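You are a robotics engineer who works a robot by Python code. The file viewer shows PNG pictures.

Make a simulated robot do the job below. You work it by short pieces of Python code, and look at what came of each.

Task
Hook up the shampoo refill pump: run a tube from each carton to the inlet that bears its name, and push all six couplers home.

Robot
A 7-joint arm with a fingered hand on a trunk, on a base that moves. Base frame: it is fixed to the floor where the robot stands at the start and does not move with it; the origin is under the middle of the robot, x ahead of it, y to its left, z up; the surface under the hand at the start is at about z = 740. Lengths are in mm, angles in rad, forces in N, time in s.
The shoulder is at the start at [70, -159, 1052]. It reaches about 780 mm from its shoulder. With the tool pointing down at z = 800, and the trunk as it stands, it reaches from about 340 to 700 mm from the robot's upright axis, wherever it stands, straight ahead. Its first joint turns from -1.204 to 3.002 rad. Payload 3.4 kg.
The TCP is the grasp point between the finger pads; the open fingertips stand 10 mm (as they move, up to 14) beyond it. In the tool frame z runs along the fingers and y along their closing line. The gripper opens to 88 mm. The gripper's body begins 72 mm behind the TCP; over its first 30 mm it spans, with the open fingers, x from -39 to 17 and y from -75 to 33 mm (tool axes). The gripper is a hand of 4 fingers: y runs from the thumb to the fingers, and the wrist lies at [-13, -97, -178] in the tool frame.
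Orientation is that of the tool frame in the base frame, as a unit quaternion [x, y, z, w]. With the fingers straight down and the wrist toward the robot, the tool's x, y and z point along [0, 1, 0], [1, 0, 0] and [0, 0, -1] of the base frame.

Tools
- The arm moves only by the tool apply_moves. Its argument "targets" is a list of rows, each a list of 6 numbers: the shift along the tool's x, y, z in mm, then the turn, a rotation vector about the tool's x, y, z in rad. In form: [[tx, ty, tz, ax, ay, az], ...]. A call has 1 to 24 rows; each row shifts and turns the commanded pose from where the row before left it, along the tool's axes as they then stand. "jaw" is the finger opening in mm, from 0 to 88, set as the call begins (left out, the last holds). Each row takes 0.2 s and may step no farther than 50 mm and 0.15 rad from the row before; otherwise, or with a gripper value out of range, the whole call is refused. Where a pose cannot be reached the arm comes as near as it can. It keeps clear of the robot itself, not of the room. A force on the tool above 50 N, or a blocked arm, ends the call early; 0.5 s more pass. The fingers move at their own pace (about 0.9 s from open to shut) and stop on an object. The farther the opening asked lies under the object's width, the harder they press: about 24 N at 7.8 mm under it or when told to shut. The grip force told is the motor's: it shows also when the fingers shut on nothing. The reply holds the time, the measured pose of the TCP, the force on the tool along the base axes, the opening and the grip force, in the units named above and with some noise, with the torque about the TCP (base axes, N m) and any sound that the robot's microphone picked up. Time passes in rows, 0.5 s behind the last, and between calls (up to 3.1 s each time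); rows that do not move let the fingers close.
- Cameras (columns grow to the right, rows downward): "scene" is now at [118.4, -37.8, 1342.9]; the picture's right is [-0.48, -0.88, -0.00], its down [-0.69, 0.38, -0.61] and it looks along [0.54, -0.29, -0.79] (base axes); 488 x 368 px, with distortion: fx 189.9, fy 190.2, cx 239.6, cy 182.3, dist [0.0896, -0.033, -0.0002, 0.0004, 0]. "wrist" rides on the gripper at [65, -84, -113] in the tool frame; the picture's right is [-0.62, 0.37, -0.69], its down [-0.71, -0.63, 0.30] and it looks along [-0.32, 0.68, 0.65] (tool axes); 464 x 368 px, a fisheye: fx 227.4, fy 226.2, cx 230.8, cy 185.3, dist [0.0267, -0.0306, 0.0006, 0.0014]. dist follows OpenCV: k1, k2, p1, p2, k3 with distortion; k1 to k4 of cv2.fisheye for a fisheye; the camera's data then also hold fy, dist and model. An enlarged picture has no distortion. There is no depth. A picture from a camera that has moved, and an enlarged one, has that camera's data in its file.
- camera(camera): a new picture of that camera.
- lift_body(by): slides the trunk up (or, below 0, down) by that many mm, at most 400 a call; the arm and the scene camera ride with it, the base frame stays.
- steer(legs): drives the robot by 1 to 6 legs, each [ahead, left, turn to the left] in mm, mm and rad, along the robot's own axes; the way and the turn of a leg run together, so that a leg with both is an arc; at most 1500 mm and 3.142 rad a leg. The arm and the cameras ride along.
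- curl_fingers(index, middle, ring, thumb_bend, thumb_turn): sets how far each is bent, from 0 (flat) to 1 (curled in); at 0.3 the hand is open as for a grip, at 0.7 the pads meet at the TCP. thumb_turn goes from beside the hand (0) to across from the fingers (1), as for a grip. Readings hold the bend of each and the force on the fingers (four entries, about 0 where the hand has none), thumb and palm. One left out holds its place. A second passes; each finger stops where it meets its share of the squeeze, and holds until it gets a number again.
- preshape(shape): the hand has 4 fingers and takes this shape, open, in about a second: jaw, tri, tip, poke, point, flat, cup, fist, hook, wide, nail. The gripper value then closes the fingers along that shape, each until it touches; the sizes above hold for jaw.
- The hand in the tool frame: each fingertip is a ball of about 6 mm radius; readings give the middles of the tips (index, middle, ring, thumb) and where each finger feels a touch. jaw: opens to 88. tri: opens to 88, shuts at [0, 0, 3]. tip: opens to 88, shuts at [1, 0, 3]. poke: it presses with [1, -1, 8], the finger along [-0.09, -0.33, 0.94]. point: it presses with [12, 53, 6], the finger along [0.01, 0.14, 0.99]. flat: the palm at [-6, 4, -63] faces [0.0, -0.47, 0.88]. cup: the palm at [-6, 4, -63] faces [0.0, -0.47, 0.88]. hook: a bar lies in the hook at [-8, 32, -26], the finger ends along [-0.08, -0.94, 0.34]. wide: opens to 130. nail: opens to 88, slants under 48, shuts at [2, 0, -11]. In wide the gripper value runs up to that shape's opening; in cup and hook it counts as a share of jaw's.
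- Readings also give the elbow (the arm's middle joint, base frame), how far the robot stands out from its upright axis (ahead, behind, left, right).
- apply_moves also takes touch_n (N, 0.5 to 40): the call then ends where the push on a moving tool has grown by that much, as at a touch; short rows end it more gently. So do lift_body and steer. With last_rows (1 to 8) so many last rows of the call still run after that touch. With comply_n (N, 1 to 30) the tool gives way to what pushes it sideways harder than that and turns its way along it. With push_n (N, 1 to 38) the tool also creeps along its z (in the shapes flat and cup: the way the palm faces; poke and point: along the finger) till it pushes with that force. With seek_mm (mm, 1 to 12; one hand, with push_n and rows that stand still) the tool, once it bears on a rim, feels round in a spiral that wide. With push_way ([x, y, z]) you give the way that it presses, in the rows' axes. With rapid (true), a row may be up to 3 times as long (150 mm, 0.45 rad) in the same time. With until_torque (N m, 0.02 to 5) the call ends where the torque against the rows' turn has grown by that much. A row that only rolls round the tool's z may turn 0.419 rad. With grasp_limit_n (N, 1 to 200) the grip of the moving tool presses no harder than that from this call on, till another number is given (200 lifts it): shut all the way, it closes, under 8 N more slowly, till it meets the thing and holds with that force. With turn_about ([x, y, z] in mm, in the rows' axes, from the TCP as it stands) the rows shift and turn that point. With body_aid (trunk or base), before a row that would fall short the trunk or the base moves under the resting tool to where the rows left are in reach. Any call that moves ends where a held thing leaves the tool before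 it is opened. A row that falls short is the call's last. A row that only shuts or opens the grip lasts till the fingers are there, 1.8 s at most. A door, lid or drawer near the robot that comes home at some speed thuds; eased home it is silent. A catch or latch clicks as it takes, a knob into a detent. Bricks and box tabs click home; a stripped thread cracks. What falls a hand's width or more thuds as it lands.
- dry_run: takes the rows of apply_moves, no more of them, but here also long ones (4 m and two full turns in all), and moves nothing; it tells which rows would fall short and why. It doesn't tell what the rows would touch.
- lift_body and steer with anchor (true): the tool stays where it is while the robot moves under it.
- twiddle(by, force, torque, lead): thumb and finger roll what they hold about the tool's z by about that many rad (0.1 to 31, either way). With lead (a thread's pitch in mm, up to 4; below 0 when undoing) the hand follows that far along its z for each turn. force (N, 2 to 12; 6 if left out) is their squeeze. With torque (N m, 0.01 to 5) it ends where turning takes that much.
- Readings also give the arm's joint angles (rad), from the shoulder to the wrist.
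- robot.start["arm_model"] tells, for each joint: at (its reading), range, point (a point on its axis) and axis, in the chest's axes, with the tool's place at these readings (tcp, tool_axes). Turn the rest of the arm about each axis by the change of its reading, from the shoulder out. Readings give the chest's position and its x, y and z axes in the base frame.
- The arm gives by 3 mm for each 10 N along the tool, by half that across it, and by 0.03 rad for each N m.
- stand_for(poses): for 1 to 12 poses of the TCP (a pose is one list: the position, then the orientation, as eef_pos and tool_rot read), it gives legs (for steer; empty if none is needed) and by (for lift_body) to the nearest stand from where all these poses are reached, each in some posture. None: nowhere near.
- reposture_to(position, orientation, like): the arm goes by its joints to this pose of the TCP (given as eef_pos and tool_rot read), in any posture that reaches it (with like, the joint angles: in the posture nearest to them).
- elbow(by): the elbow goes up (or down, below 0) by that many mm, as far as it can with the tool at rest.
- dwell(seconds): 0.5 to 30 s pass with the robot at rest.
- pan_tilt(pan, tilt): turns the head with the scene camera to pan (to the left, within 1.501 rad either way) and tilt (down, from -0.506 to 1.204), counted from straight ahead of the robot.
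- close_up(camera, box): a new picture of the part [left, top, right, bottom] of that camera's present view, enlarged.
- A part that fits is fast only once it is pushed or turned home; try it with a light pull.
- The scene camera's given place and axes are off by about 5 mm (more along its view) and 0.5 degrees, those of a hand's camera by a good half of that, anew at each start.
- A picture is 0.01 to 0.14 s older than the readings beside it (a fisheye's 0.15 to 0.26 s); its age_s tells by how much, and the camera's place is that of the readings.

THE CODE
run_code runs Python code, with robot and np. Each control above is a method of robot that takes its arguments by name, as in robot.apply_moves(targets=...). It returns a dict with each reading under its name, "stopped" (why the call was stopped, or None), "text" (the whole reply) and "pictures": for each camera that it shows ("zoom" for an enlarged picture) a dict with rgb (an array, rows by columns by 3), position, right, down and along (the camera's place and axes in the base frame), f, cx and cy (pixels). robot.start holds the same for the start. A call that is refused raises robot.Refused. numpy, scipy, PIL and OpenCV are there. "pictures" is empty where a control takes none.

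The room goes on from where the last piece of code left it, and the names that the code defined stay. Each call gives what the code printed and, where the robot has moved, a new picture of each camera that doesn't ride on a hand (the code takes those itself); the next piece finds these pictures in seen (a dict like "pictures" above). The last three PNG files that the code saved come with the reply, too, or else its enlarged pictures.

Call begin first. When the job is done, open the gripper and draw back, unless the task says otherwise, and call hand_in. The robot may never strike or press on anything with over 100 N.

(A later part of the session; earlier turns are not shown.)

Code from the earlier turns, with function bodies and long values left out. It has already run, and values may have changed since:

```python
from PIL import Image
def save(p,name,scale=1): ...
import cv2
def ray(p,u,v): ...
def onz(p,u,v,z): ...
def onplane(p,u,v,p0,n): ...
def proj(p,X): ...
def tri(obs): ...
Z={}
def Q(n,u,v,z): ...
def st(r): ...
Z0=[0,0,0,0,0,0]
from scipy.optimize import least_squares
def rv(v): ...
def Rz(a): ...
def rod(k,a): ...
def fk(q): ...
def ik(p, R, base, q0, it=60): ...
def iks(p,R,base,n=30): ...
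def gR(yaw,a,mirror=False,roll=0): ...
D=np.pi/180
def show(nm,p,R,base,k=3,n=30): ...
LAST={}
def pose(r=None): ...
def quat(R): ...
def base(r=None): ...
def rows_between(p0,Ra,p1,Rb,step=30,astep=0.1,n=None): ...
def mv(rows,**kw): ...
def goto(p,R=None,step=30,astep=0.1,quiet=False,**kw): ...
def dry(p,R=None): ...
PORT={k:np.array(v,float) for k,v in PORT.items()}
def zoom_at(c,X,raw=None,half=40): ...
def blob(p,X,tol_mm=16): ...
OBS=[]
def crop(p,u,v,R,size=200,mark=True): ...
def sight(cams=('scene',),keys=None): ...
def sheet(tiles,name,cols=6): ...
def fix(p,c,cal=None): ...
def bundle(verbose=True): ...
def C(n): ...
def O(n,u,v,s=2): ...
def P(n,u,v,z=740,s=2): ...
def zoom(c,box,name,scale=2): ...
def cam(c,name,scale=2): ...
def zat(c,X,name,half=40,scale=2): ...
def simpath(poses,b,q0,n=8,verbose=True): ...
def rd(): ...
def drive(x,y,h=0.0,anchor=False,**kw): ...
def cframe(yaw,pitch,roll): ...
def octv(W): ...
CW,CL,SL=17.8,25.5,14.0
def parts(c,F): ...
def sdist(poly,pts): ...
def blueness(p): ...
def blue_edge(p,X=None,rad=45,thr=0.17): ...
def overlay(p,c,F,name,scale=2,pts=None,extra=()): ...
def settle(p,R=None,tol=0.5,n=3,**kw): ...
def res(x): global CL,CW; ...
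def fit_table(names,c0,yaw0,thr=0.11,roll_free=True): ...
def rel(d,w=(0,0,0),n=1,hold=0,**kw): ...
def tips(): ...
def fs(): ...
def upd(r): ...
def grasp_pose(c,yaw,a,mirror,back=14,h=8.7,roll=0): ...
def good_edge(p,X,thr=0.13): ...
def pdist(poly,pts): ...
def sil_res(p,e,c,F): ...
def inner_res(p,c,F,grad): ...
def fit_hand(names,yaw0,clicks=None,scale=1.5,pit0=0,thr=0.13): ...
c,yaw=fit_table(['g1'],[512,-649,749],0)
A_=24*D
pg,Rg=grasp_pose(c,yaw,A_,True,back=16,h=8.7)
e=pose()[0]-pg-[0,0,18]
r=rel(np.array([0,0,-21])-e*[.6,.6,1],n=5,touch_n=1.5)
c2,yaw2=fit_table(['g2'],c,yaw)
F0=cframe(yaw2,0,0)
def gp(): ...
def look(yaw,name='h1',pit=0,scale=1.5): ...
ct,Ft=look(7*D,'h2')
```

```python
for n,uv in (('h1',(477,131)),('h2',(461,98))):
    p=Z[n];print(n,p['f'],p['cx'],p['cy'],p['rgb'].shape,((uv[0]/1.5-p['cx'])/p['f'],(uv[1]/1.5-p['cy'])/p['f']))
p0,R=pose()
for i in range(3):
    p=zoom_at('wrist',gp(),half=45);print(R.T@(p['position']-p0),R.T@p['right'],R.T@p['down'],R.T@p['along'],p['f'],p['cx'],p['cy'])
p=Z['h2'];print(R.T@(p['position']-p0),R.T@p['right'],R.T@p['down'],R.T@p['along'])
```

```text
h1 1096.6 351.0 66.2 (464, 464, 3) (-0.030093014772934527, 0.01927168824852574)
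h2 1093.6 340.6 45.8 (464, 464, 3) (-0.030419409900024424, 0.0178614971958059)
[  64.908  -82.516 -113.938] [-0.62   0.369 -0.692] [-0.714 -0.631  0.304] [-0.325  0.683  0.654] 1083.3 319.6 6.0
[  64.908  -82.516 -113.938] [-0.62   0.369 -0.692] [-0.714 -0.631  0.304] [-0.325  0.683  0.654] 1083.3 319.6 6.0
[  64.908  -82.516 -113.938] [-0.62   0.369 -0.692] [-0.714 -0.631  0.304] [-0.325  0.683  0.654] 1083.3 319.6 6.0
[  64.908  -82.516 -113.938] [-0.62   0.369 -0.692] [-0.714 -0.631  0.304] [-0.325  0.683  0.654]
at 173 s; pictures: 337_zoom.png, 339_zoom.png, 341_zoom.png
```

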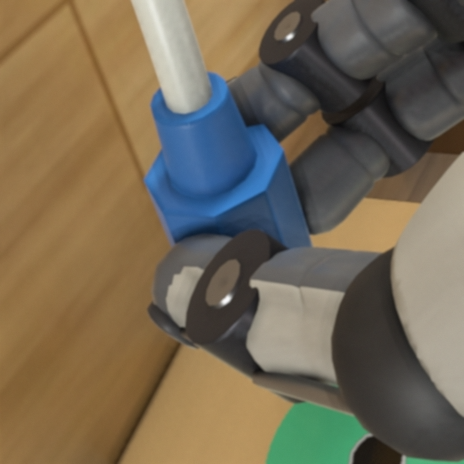

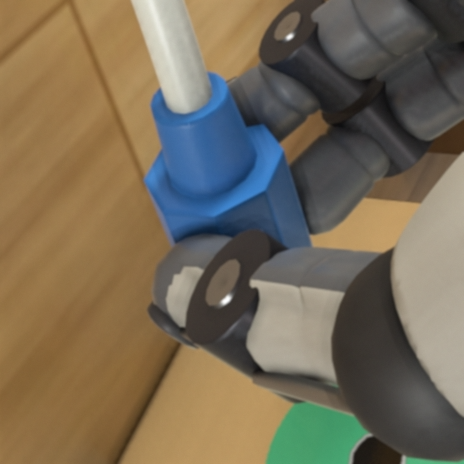

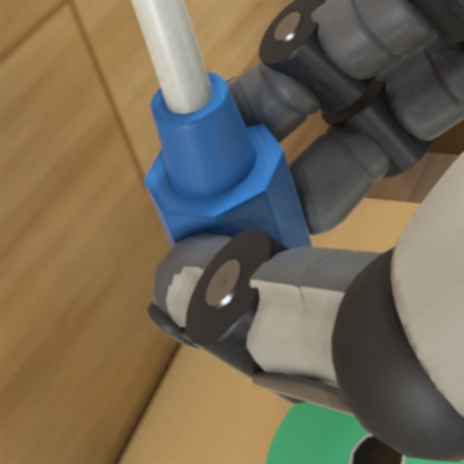

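```python
MN=np.array([[-0.6204,0.3692,-0.6919],[-0.7148,-0.6292,0.3052],[-0.3227,0.684,0.6542]]).T
U,_,Vt=np.linalg.svd(MN);MN=U@Vt;CN=np.array([65.2,-83.7,-113.2])
def tool_of(p):
    M=np.stack([p['right'],p['down'],p['along']],1);U,_,Vt=np.linalg.svd(M);R=U@Vt@MN.T
    return p['position']-R@CN,R
def cpose(): return tool_of(robot.camera(camera='wrist')['pictures']['wrist'])
def gpt():
    t=np.array(LAST['fingertips']);return (t[3]+(t[0]+t[1])/2)/2 if LAST['shape']=='tri' else t[[0,3]].mean(0)
def fit_hand(names,yaw0,scale=1.5,pit0=0,roll0=0,thr=0.13,save_o=True):
    p0,R=tool_of(Z[names[0]]);g=p0+R@gpt();ps=[C(n) for n in names]
    d0=cframe(yaw0,pit0,0)[:,0];es=[good_edge(p,g-8*d0,thr) for p in ps]
    def res(x):
        c=x[:3];F=cframe(*x[3:]);r=[sil_res(p,e,c,F) for p,e in zip(ps,es)]
        l=F.T@(g-c);return np.concatenate(r),np.array([l[1]*1,l[2]*0.2,(l[0]+16)*0.1,(x[5]-roll0)*2])
    best=None
    for dp,dy in [(0,0),(.15,0),(-.15,0),(0,.15),(0,-.15)]:
        x=np.r_[g+16*cframe(yaw0+dy,pit0+dp,0)[:,0],yaw0+dy,pit0+dp,roll0]
        for f in (2,0.25):
            def rr(x):
                a,b=res(x);return np.r_[np.sign(a)*f*np.sqrt(np.log1p((a/f)**2)),b]
            s=least_squares(rr,x,x_scale=[1,1,1,.05,.05,.05]);x=s.x
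        if best is None or s.cost<best.cost: best=s
    x=best.x;c=x[:3];F=cframe(*x[3:])
    print('face',c.round(1),'tip',(c+SL*F[:,0]).round(1),'yaw/pitch/roll',(x[3:]/D).round(1),'grip in coupler',(F.T@(g-c)).round(1),'med %.2f n %d'%(np.median(abs(res(x)[0])),len(es[0])))
    if save_o:
        for n,p,e in zip(names,ps,es): overlay(p,c,F,n+'_o',scale,e)
    return R.T@(c-p0),R.T@F
def look(yaw,name='h1',pit=0,roll=0,scale=1.5):
    rd();fs();p0,R=cpose();zat('wrist',p0+R@gpt()-8*cframe(yaw,0,0)[:,0],name,45,scale)
    ct,Ft=fit_hand([name],yaw,scale=scale,pit0=pit,roll0=roll);print('in tool',ct.round(1),Ft[:,0]);return ct,Ft
YAW={'cO':-1.2*D,'pO':5.7*D,'pP':5.7*D,'pA':5.7*D,'cP':-0.6*D,'cA':7.1*D}
def nrm(k): return np.array([np.cos(YAW[k]),np.sin(YAW[k]),0])
def align_R(R,Ft,k):
    d=R@Ft[:,0];ax=np.cross(d,nrm(k));return rv(ax/max(np.linalg.norm(ax),1e-9)*np.arcsin(np.linalg.norm(ax)))@R
def tip_err(k,ct,Ft,port=None):
    p0,R=cpose();t=p0+R@(ct+SL*Ft[:,0]);F=cframe(YAW[k],0,0);d=F.T@R@Ft[:,0]
    e=F.T@(t-(PORT[k] if port is None else port));print('tip - port (along,left,up)',e.round(1),'axis yaw %.1f pitch %.1f'%(d[1]/D,d[2]/D));return e
def line_up(k,ct,Ft,stand,port=None,**kw):
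    port=PORT[k] if port is None else port
    p0,R=cpose();R1=align_R(R,Ft,k);p1=port-stand*nrm(k)-R1@(ct+SL*Ft[:,0])
    mv(rows_between(p0,R,p1,R1,step=8,astep=0.04),**kw);rd();return tip_err(k,ct,Ft,port)
def see_port(k,c='wrist'):
    T=sight((c,),[k]);sheet(T,'t.png',1);o=OBS[-1]
    X=onplane(fix(o['p'],o['c']),o['u'],o['v'],PORT[k],nrm(k));print('port seen',X.round(1),'vs',PORT[k].round(1),'area %.0f'%o['area']);return X
for n in ('h1','h2'): print(fit_hand([n],yaw2 if n=='h1' else 7*D,save_o=False)[0])
ct,Ft=fit_hand(['h2'],7*D,save_o=False)
line_up('cA',ct,Ft,35)
X=see_port('cA')
ct,Ft=look(7*D)
tip_err('cA',ct,Ft,X)
```

```text
face [ 516.6 -663.8  758.6] tip [ 529.5 -669.   757.4] yaw/pitch/roll [-21.8  -4.9  -2.3] grip in coupler [-14.9  -0.1   1.2] med 0.07 n 102
[-11.866  -1.622  11.23 ]
face [ 551.  -645.5  788.1] tip [ 564.9 -644.3  786.9] yaw/pitch/roll [ 5.1 -5.2 -0.4] grip in coupler [-14.7  -0.1   1.3] med 0.09 n 124
[-11.694  -1.842  11.319]
face [ 551.  -645.5  788.1] tip [ 564.9 -644.3  786.9] yaw/pitch/roll [ 5.1 -5.2 -0.4] grip in coupler [-14.7  -0.1   1.3] med 0.09 n 124
tip - port (along,left,up) [-35.1  -0.5  -0.6] axis yaw 0.1 pitch 0.3
port seen [ 599.1 -635.2  790.9] vs [ 599.2 -635.7  790.9] area 61
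tcp [534.4, -643.2, 794.7] F [0.0, 0.15, 0.18] open 9.5 grip 13.0 ff [7.5, 4.2, 0.0, 0.0, 12.0, 0.0] tips [[7.8, 10.4, 3.7], [-7.2, 9.4, 2.8], [-21.0, -2.7, -55.1], [0.9, -13.0, 2.9]] touch [[8.0, 7.9, 2.8], [-6.7, 7.9, 6.1], None, [1.1, -9.8, 2.8]]
face [ 550.2 -642.4  789.9] tip [ 564.1 -640.6  789.7] yaw/pitch/roll [ 7.4 -0.8 -1. ] grip in coupler [-14.5  -0.1   1.4] med 0.08 n 120
in tool [-11.2  -1.8  11.5] [-0.866 -0.025  0.499]
tip - port (along,left,up) [-35.4  -0.9  -1.2] axis yaw 0.3 pitch -0.8
at 175 s; pictures: scene, t.png, h1.png, h1_o.png
```

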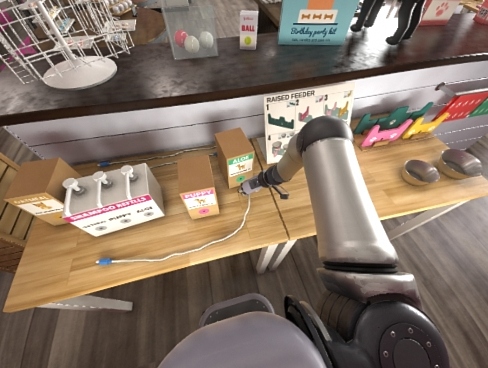

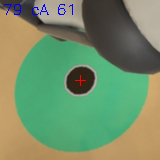

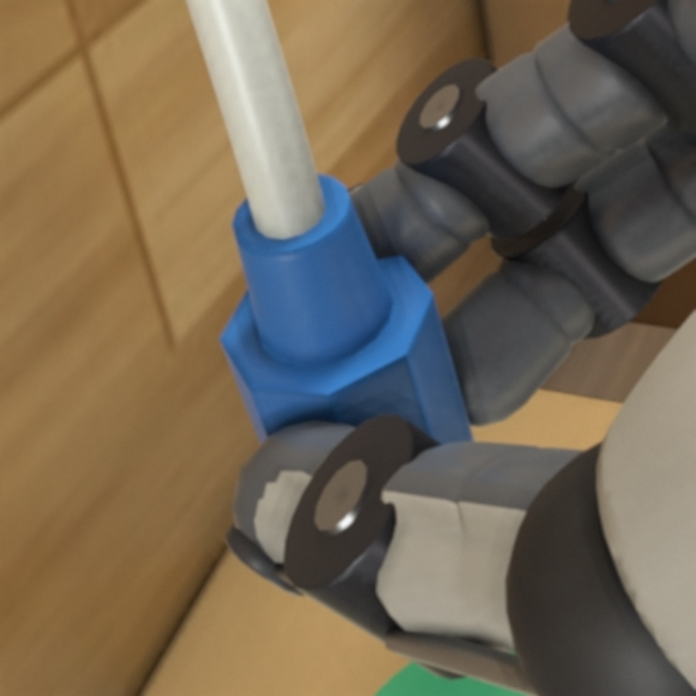

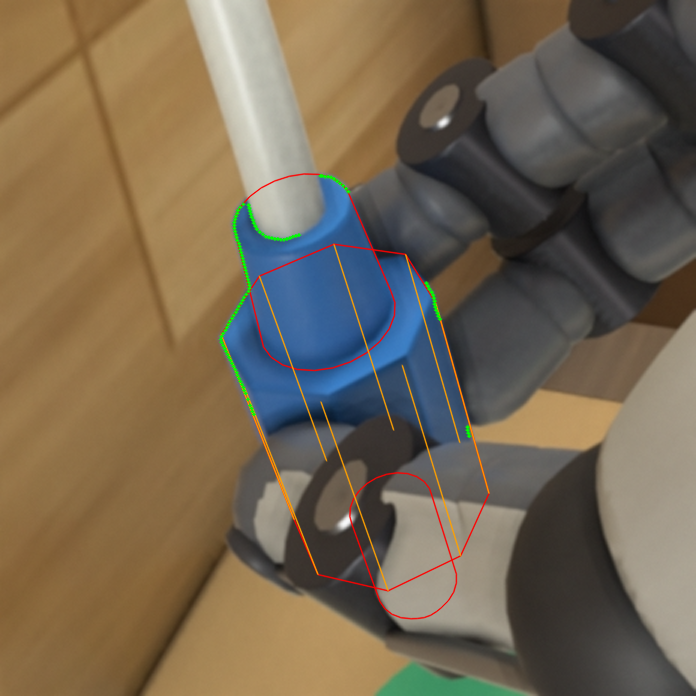

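```python
def sounds(r):
    for l in r['text'].split('\n'):
        if any(w in l.lower() for w in ('sound','click','heard','thud','mic','seek','felt','sank')): print('>>',l)
def feed(k,dist,touch,step=2.,**kw):
    n=int(np.ceil(abs(dist)/step));r=rel(nrm(k)*dist,n=n,touch_n=touch,**kw);print('stop:',r['stopped'],'F',r['ft_force']);sounds(r);r=rd();sounds(r);fs()
line_up('cA',ct,Ft,5,X,touch_n=3)
feed('cA',14,3);tip_err('cA',ct,Ft,X)
zat('scene',X,'s',22,1.5)
ct2,Ft2=look(7*D)
```

```text
tip - port (along,left,up) [-4.8  0.4  0.4] axis yaw 0.2 pitch 0.0
stop: stopped in row 7: the force on the tool changed by as much as was asked; the commanded pose now lies on the row's line, as far along as the tool got F [-0.1, -1.5, 0.1]
tcp [573.2, -636.3, 795.8] F [0.82, -0.97, 0.29] open 8.8 grip 17.6 ff [10.8, 6.0, 0.1, 0.0, 17.7, 0.0] tips [[9.2, 12.6, 4.1], [-6.6, 10.1, 4.7], [-21.0, -2.7, -55.1], [2.2, -13.1, 1.7]] touch [[9.2, 8.6, 3.1], [-4.5, 7.3, 6.9], None, [2.7, -8.9, 3.3]]
tip - port (along,left,up) [3.2 0.3 1.8] axis yaw 0.2 pitch -0.0
tcp [573.1, -636.3, 795.5] F [0.05, -1.38, 0.62] open 8.8 grip 18.3 ff [10.8, 6.2, 0.0, 0.0, 17.9, 0.0] tips [[7.8, 12.3, 4.3], [-7.5, 9.0, 4.3], [-21.0, -2.7, -55.1], [0.6, -13.2, 1.9]] touch [[8.2, 8.7, 2.7], [-4.6, 7.4, 6.9], None, [1.5, -9.1, 2.2]]
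face [ 587.9 -636.9  791.5] tip [ 601.8 -635.8  791.4] yaw/pitch/roll [ 4.4 -0.2 -2.4] grip in coupler [-13.9  -0.1   2.2] med 0.09 n 106
in tool [-10.5  -2.3  12. ] [-0.862 -0.074  0.502]
at 181 s; pictures: scene, s.png, h1.png, h1_o.png
```

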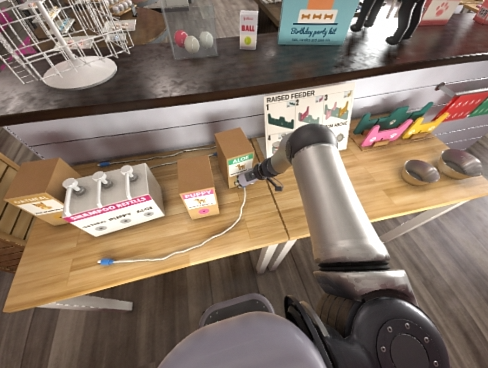

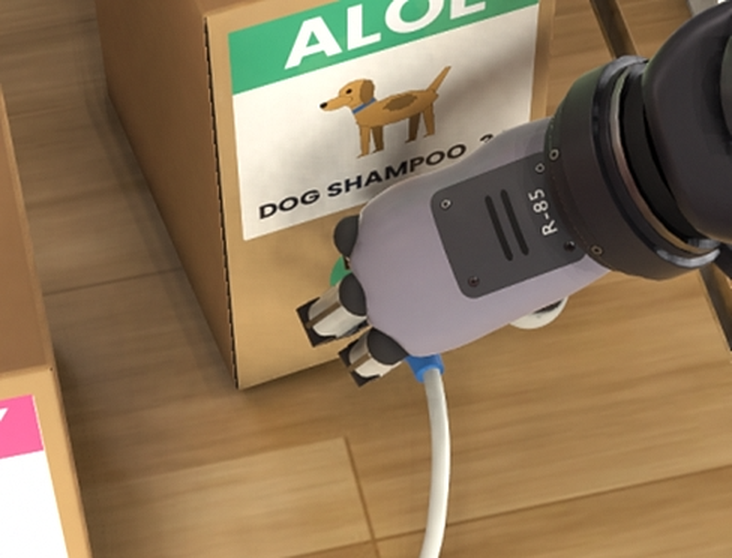

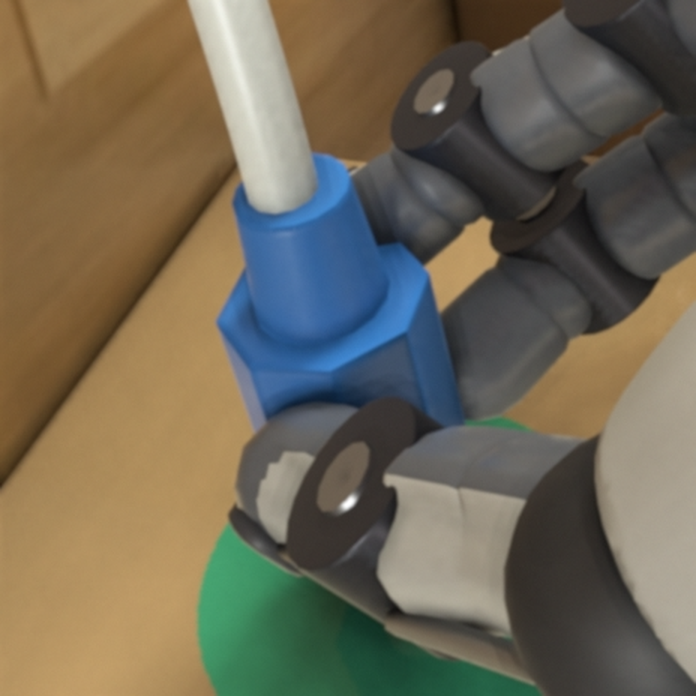

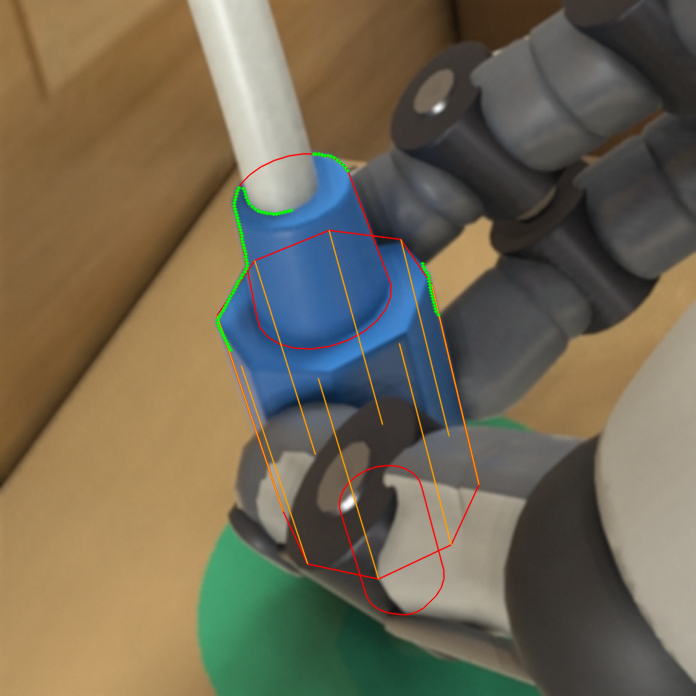

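```python
Fp=cframe(YAW['cA'],0,0)
rel(Fp@[0,-1,-0.3]);rd();fs();tip_err('cA',ct2,Ft2,X)
feed('cA',10,8,step=1.5);tip_err('cA',ct2,Ft2,X)
ct2,Ft2=look(7*D);tip_err('cA',ct2,Ft2,X)
```

```text
tcp [571.5, -637.8, 795.9] F [0.08, -1.06, 0.77] open 8.7 grip 12.6 ff [10.5, 7.1, 0.0, 0.0, 17.6, 0.0] tips [[7.8, 12.3, 4.3], [-8.0, 10.2, 4.1], [-21.0, -2.7, -55.1], [0.6, -13.2, 1.9]] touch [[9.0, 8.0, 3.6], [-5.8, 6.5, 8.2], None, [0.6, -9.3, 3.9]]
tip - port (along,left,up) [ 2.4 -1.4  0.8] axis yaw -2.6 pitch -0.2
stop: None F [-8.0, -3.0, 1.1]
tcp [579.1, -638.0, 795.4] F [-7.91, -2.62, 1.41] open 9.2 grip 18.0 ff [11.9, 6.6, 0.0, 0.0, 19.5, 0.1] tips [[9.7, 11.7, 2.6], [-7.3, 9.4, 3.1], [-21.0, -2.7, -55.1], [2.7, -13.3, 2.4]] touch [[10.1, 8.0, 2.7], [-4.3, 6.3, 6.8], None, [2.1, -10.1, 3.1]]
tip - port (along,left,up) [ 9.  -1.6  1.7] axis yaw -2.7 pitch -0.4
tcp [579.4, -637.8, 795.3] F [-7.09, -1.86, 0.98] open 9.9 grip 18.3 ff [12.7, 6.4, 0.0, 0.0, 20.1, 0.0] tips [[9.7, 11.7, 2.6], [-7.9, 9.6, 3.3], [-21.0, -2.7, -55.1], [2.7, -13.3, 2.4]] touch [[10.2, 8.3, 3.2], [-6.3, 7.4, 7.9], None, [1.6, -8.6, 2.3]]
face [ 593.  -636.2  792.7] tip [ 606.9 -634.6  792.8] yaw/pitch/roll [ 6.8  0.4 -3.4] grip in coupler [-13.8  -0.1   1.9] med 0.08 n 110
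in tool [-9.3 -1.8 11.1] [-0.871 -0.032  0.491]
tip - port (along,left,up) [ 7.8 -0.3  1.9] axis yaw -0.3 pitch 0.4
at 184 s; pictures: scene, h1.png, h1_o.png
```

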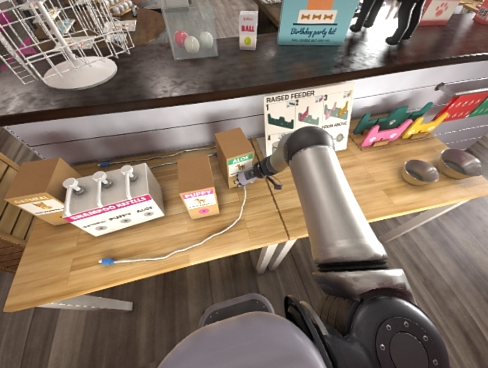

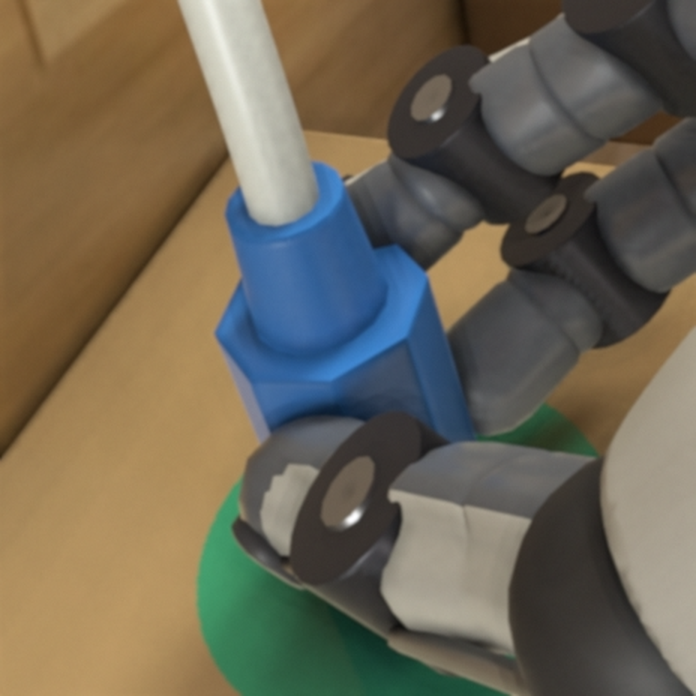

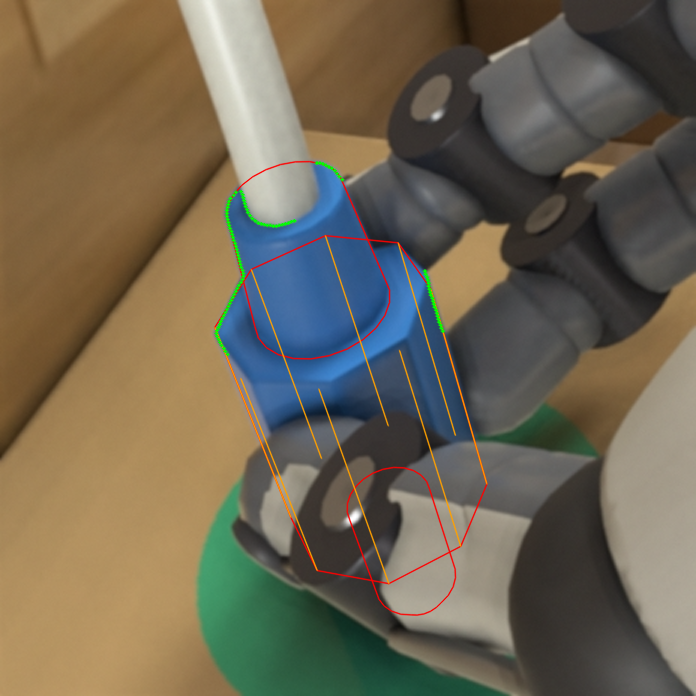

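```python
for i in range(3):
    r=rel(Fp@[3,-0.3 if i==0 else 0,0.3 if i==0 else 0],n=3,touch_n=10);print('stop:',r['stopped'],r['ft_force']);sounds(r);txt=r['text'];rd();fs();tip_err('cA',ct2,Ft2,X)
    if 'click' in txt or np.linalg.norm(LAST['mean force'])>15: break
print(txt)
ct2,Ft2=look(7*D);tip_err('cA',ct2,Ft2,X)
```

```text
stop: None [-8.0, -1.0, 1.2]
tcp [583.0, -636.6, 796.1] F [-6.53, -1.75, 1.49] open 9.9 grip 18.3 ff [12.3, 6.4, 0.1, 0.0, 19.5, 0.0] tips [[8.3, 11.8, 3.6], [-6.5, 10.2, 3.2], [-21.0, -2.7, -55.1], [3.9, -12.8, 1.9]] touch [[9.7, 7.7, 2.6], [-4.1, 6.6, 8.6], None, [3.7, -8.6, 2.5]]
tip - port (along,left,up) [11.2 -1.4  1. ] axis yaw -0.2 pitch 0.5
stop: None [-10.7, -3.1, 1.6]
tcp [582.8, -636.0, 796.4] F [-10.99, -3.78, 2.5] open 9.9 grip 18.3 ff [12.0, 6.4, 0.1, 0.0, 20.6, 0.1] tips [[8.3, 11.8, 3.6], [-6.5, 10.2, 3.2], [-21.0, -2.7, -55.1], [3.9, -12.8, 1.9]] touch [[8.8, 8.0, 2.8], [-4.5, 6.8, 7.8], None, [3.8, -9.9, 2.6]]
tip - port (along,left,up) [11.3 -0.4 -0.5] axis yaw -0.3 pitch 0.3
stop: None [-9.7, -4.5, 2.6]
>> heard: snap
tcp [585.4, -637.2, 797.4] F [-9.29, -5.03, 1.85] open 10.0 grip 18.0 ff [10.9, 6.6, 0.0, 0.1, 20.3, 0.0] tips [[8.3, 11.8, 3.6], [-7.3, 10.5, 3.9], [-21.0, -2.7, -55.1], [2.2, -13.3, 2.1]] touch [[9.6, 8.6, 3.1], [-5.7, 8.4, 7.9], None, [3.3, -8.9, 2.8]]
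tip - port (along,left,up) [15.  -2.8  0.6] axis yaw -0.4 pitch 0.4
time_s: 188.5
eef_pos: [585.5, -637.2, 797.4]
tool_rot: [-0.073, 0.964, 0.016, 0.256]
ft_force: [-9.7, -4.5, 2.6]
torque: [0.0, 0.03, -0.11]
opening: 10.0
grasp_force: 17.7
shape: tri
bend: [0.65, 0.66, 1.0, 0.64, 1.0]
finger forces: [10.9, 6.8, 0.1, 0.0, 20.3, 0.1]
fingertips: [[8.3, 11.8, 3.6], [-7.3, 10.5, 3.9], [-21.0, -2.7, -55.1], [2.2, -13.3, 2.1]]
touch: [[8.8, 8.0, 3.3], [-6.5, 7.6, 7.9], -, [2.8, -8.8, 3.5]]
joint angles: [1.73, 0.152, -0.077, 1.164, -1.827, 0.846, 0.017]
elbow: [347.7, -701.0, 1188.7]
joints allow a turn about the tool's z of: [6.283, -2.094]
trunk travel left (down, up): [-796.0, 44.0]
robot x, y, heading: [-0.4, -495.6, 0.0]
stands out: [600.0, 247.0, 249.0, 300.0]
chest position: [1.4, -499.8, 1173.2]
chest axes: [[1.0, 0.0001, 0.0009], [-0.0002, 1.0, 0.0019], [-0.0009, -0.0019, 1.0]]
head pan, tilt: [-0.25, 0.949]
heard: snap
tcp [585.4, -637.2, 797.4] F [-9.83, -4.93, 2.26] open 10.0 grip 18.4 ff [11.0, 6.5, 0.1, 0.1, 20.4, 0.1] tips [[8.3, 11.8, 3.6], [-7.3, 10.5, 3.9], [-21.0, -2.7, -55.1], [2.2, -13.3, 2.1]] touch [[9.0, 7.3, 3.4], [-5.4, 7.8, 8.0], None, [3.6, -9.4, 2.7]]
face [ 594.3 -657.9  794.1] tip [ 600.5 -669.   799.9] yaw/pitch/roll [-60.5  24.7 -20.7] grip in coupler [-18.5   0.2   8.1] med 1.24 n 117
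in tool [ -2.7 -20.8   4.4] [-0.488 -0.851 -0.195]
tip - port (along,left,up) [ -2.8 -33.6   9. ] axis yaw -48.1 pitch 23.9
at 190 s; pictures: scene, h1.png, h1_o.png
```

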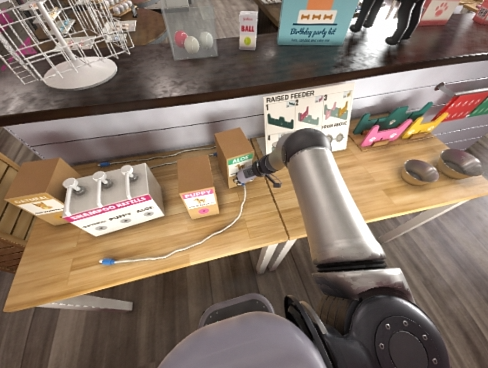

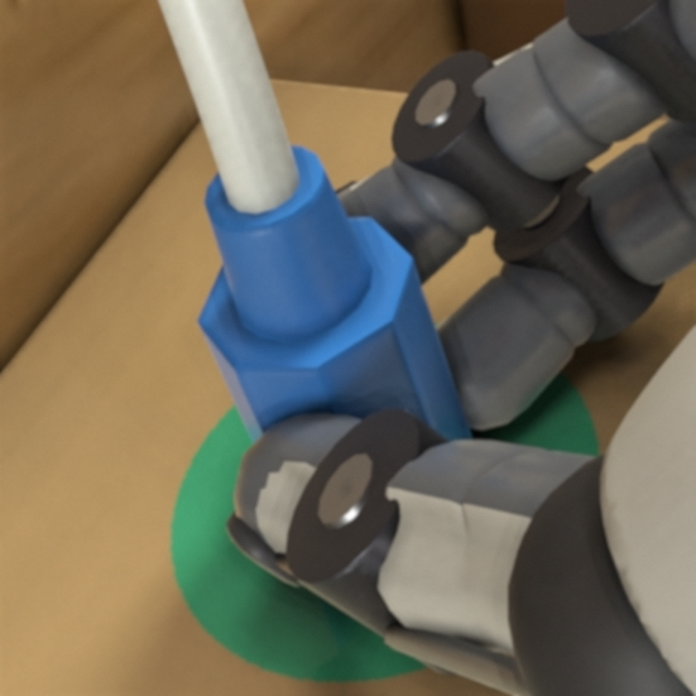

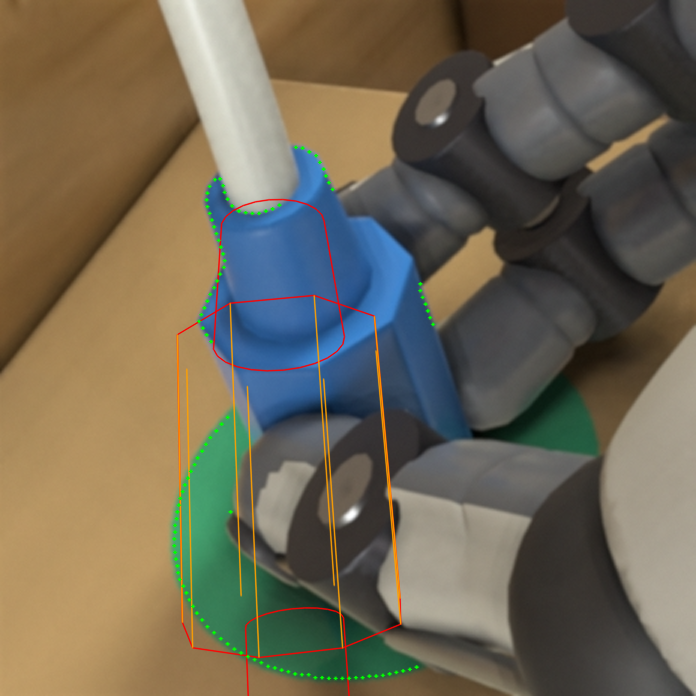

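```python
def blueness(p):
    a=cv2.GaussianBlur(p['rgb'].astype(np.float32),(0,0),0.6)
    b=(a[...,2]-a[...,0])/(a[...,2]+a[...,0]+20)
    return np.where(a[...,1]>a[...,2]+5,np.minimum(b,-0.2),b)
def ax_force(k): return cframe(YAW[k],0,0).T@np.array(LAST['mean force'])
def pull_test(k,lim=4,n=7):
    p0=cpose()[0]
    for i in range(n):
        f=ax_force(k)
        r=rel(cframe(YAW[k],0,0)@[-1.5,np.clip(f[1]*.15,-.6,.6),np.clip(f[2]*.15,-.6,.6)]);sounds(r);rd();f=ax_force(k);print('moved',(cframe(YAW[k],0,0).T@(cpose()[0]-p0)).round(1),'f',f.round(1),'grip',LAST['grasp_force'])
        if f[0]>lim: break
pull_test('cA')
ct2,Ft2=look(7*D);tip_err('cA',ct2,Ft2,X)
```

```text
moved [-0.8  1.4  0.3] f [-9.5 -2.8  0.6] grip 18.5
moved [-0.9  1.2  0.3] f [-8.6 -0.8  0. ] grip 17.9
moved [-1.7  1.1 -0. ] f [-5.7 -0.6 -0.3] grip 18.0
moved [-2.1  1.7  0.6] f [-2.7 -0.2  0. ] grip 17.8
moved [-2.1  1.5  0.7] f [-0.7 -0.6  0.1] grip 17.9
moved [-2.4  1.6  0.9] f [ 1.2 -1.6  0.4] grip 17.5
moved [-2.7  1.1  0.1] f [ 4.2 -1.6  0.1] grip 17.9
tcp [582.3, -638.0, 795.9] F [3.59, -0.72, -0.01] open 9.1 grip 18.4 ff [9.7, 6.8, 0.0, 0.1, 18.0, 0.1] tips [[8.7, 11.1, 2.4], [-7.5, 10.5, 3.4], [-21.0, -2.7, -55.1], [-0.2, -13.2, 3.3]] touch [[7.4, 7.4, 2.7], [-6.8, 8.4, 8.6], None, [-0.2, -9.4, 2.9]]
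face [ 599.  -636.   791.3] tip [ 612.8 -633.6  791.2] yaw/pitch/roll [10.  -0.4 -6.6] grip in coupler [-13.7  -0.1   2.5] med 0.10 n 147
in tool [-10.3  -1.   12.2] [-0.862  0.025  0.507]
tip - port (along,left,up) [13.8 -0.1  0.3] axis yaw 2.9 pitch -0.4
at 198 s; pictures: scene, h1.png, h1_o.png
```

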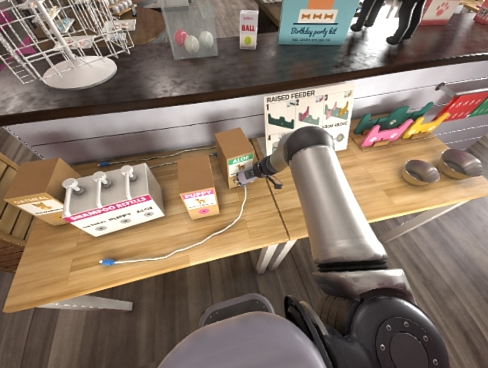

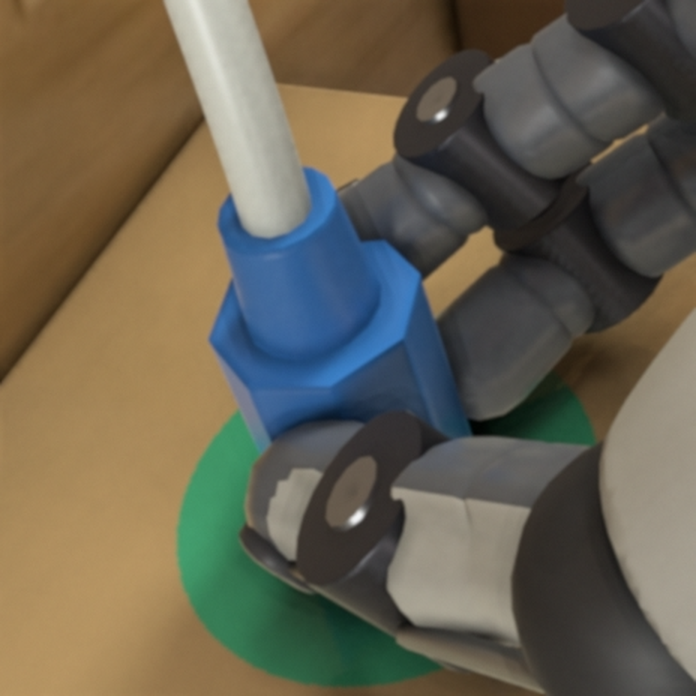

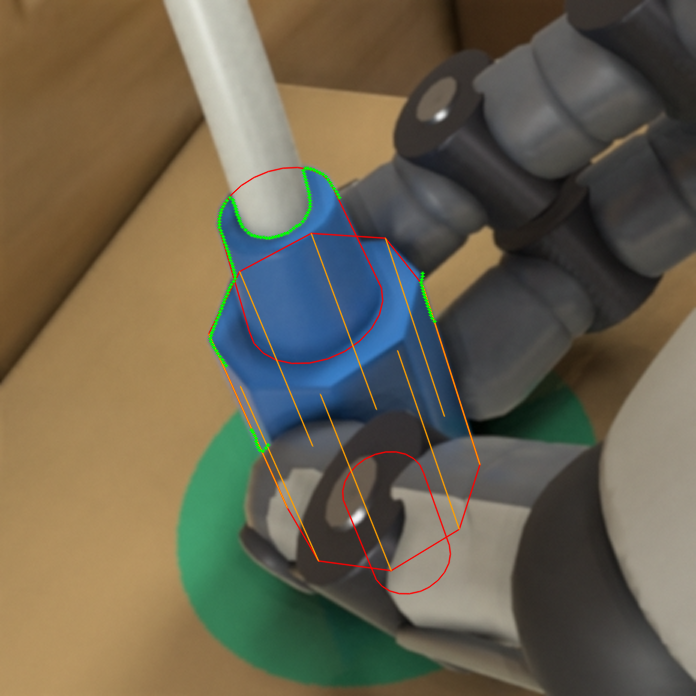

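```python
def release(k):
    rel(nrm(k)*1.5);r=mv([Z0]*4,jaw=36);sounds(r);rd();print(LAST['opening'],LAST['mean force'])
    r=rel(-nrm(k)*22+[0,0,35],n=4,touch_n=4);print(r['stopped']);sounds(r);rd()
release('cA')
rel(-nrm('cA')*15+[0,-35,15],n=4);rd()
zat('wrist',PORT['cA']-15*nrm('cA'),'g1',45,1.5)
zat('scene',PORT['cA']-15*nrm('cA'),'s',15,1.5)
zoom('scene',[60,170,290,300],'s2')
```

```text
34.6 [0.37, -0.36, -0.02]
None
at 205 s; pictures: scene, g1.png, s.png, s2.png
```

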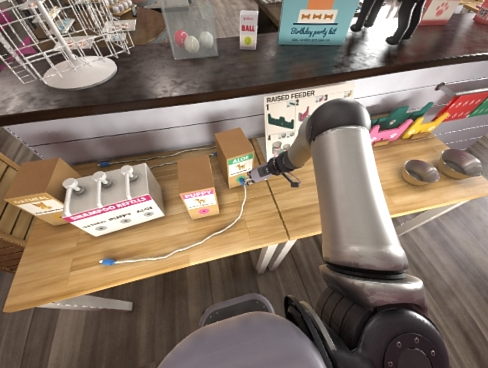

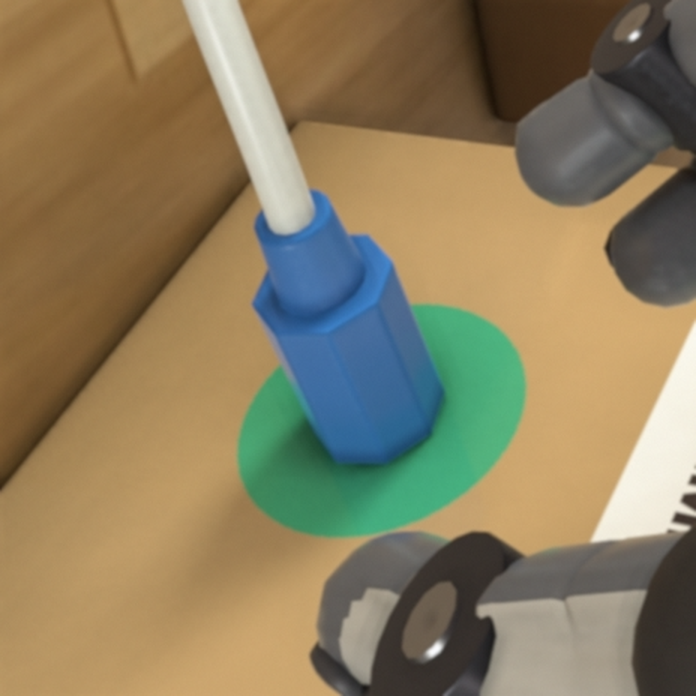

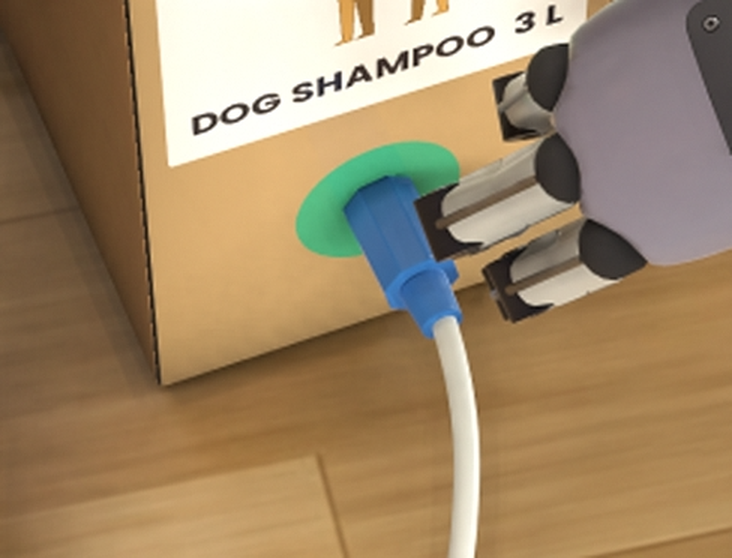

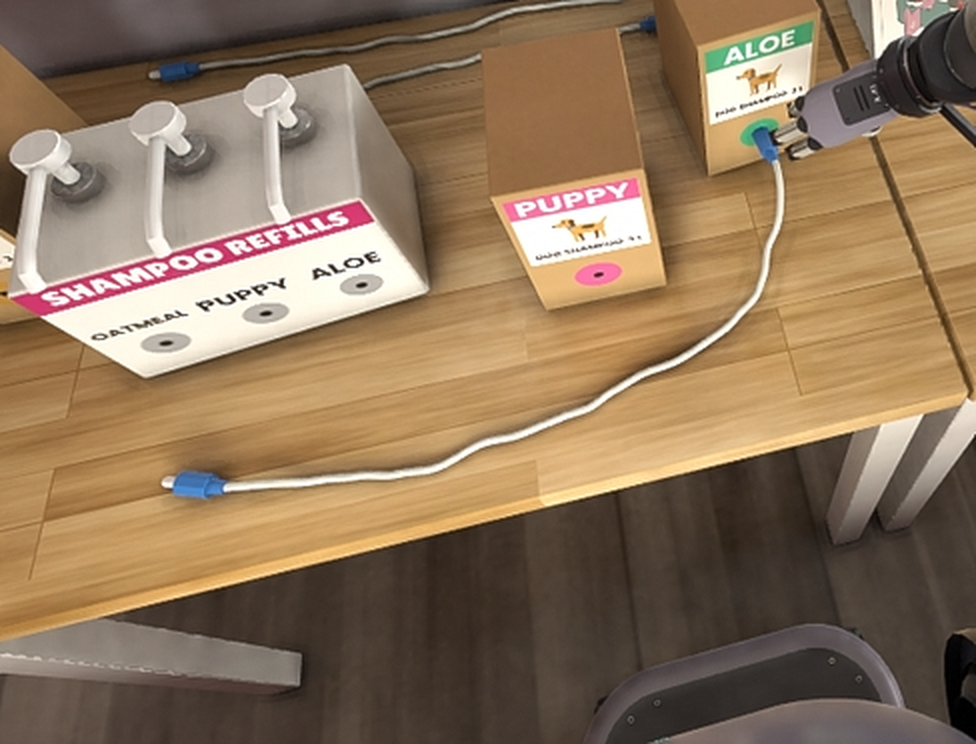

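```python
def seg(a,b,r0,r1=None,n=6):
    r1=r0 if r1 is None else r1;t=np.linspace(0,1,n)[:,None]
    return np.c_[np.array(a)*(1-t)+np.array(b)*t,r0+(r1-r0)*t]
WR=np.array([-13,-97,-178.]);HA=np.array([0,.602,.798])
def ringpts(c,ax,r,rr,n=14):
    u=np.cross(ax,[1,0,0]);u/=np.linalg.norm(u);v=np.cross(ax,u);a=np.arange(n)*2*np.pi/n
    return np.c_[c+r*(np.outer(np.cos(a),u)+np.outer(np.sin(a),v)),np.full(n,rr)]
HAND={'cam':np.array([[*(CN-3*MN[:,2]),19]]),'strut':seg([15,-80,-140],CN-8*MN[:,2],9),'wrist':np.array([[*WR,46]]),
 'flange':np.vstack([ringpts(WR+HA*s,HA,30,8) for s in (40,55,68)]),
 'palm':np.vstack([seg([x,-40,-112],[x,14,-72],16) for x in (-23,-10,3)]),
 'thumb':np.vstack([seg([2,-42,-80],[0,-34,-45],16,12),seg([0,-34,-45],[0,-28,-15],10,8)]),
 'fing':np.vstack([np.vstack([seg([x,20,-68],[x,34,-30],9,8),seg([x,34,-30],[x,24,-8],8,7,4)]) for x in (7,-8)]),
 'ring':seg([-24,18,-66],[-22,18,-24],8)}
def boxd(X,c,yaw,h):
    l=np.abs((X-c)@Rz(yaw))-h;return np.linalg.norm(np.maximum(l,0),axis=1)+np.minimum(l.max(1),0)
def capd(X,a,b,r):
    a=np.array(a,float);b=np.array(b,float);t=np.clip((X-a)@(b-a)/np.dot(b-a,b-a),0,1);return np.linalg.norm(X-a-np.outer(t,b-a),axis=1)-r
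def env(X):
    d={}
    for k in('cO','cP','cA'): d[k]=boxd(X,PORT[k]+nrm(k)*75+[0,0,50],YAW[k],np.array([75,58,100]))
    n=nrm('pP');d['pump']=boxd(X,PORT['pP']+n*75+[0,0,35],YAW['pP'],np.array([75,123,85]))
    sp=[]
    for k in('pO','pP','pA'):
        p=PORT[k]*[1,1,0];sp+=[capd(X,p-24*n+[0,0,942],p-15*n+[0,0,955],6),capd(X,p-15*n+[0,0,955],p+86*n+[0,0,958],6),capd(X,p+86*n+[0,0,910],p+86*n+[0,0,950],18)]
    d['spout']=np.min(sp,0)
    d['table']=boxd(X,np.array([610,-700,720]),0,np.array([292,880,20]))
    d['wall']=boxd(X,np.array([1096,-1000,505]),0,np.array([200,1200,505]))
    d['counter']=boxd(X,np.array([1250,-1000,1031]),0,np.array([400,1240,23]))
    d['rack']=capd(X,[1050,50,1250],[1050,50,1800],190)
    d['sign']=boxd(X,np.array([790,-1020,900]),0,np.array([95,220,160]))
    d['slat']=boxd(X,np.array([935,660,900]),0,np.array([195,155,900]))
    return d
def spheres(p,R,pts=None):
    S={k:np.c_[v[:,:3]@R.T+p,v[:,3]] for k,v in HAND.items()}
    if pts is not None:
        S['fore']=seg(pts[5],pts[3],42,52,10);S['elbow']=np.array([[*pts[3],65]]);S['upper']=seg(pts[3],pts[1],55,55,8)
    return S
def clear(p,R,pts=None,k=4,skip=()):
    out=[]
    for a,s in spheres(np.array(p,float),R,pts).items():
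        for b,d in env(s[:,:3]).items():
            if (a,b) not in skip: out.append((round(float((d-s[:,3]).min())),a,b))
    return sorted(out)[:k]
def draw_model(name):
    p=C(name);im=cv2.resize(p['rgb'],None,fx=2,fy=2,interpolation=cv2.INTER_CUBIC);p0,R=cpose()
    for a,s in spheres(p0,R).items():
        for q in s:
            u,v=proj(p,q[:3])[0]*2;cv2.circle(im,(int(u),int(v)),int(q[3]*2*p['f']/np.dot(q[:3]-p['position'],p['along'])),(0,255,0),1)
    Image.fromarray(im).save(name+'_m.png')
goto([470,-650,900],gR(7*D,29*D,True));rd()
p0,R=cpose();zat('scene',p0+R@[0,-50,-90],'m1',55);draw_model('m1')
goto([400,-560,920],gR(60*D,20*D),astep=0.08);rd()
p0,R=cpose();zat('scene',p0+R@[0,-50,-90],'m2',55);draw_model('m2')
```

```text
at [ 467.8 -651.3  901.7] err [-2.2 -1.3  1.7] aerr 0.007 F [-0.8, 0.7, 0.4] q [ 2.27  0.25 -0.17  1.96 -1.72  0.77 -0.33] elb [ 297. -732. 1334.]
at [ 400.9 -558.2  919.2] err [ 0.9  1.8 -0.8] aerr 0.008 F [0.4, -0.5, 1.3] q [ 2.27  0.26  0.48  2.46  0.65  1.03 -0.02] elb [ 299. -714. 1340.]
at 214 s; pictures: scene, m1_m.png, m2.png, m2_m.png
```

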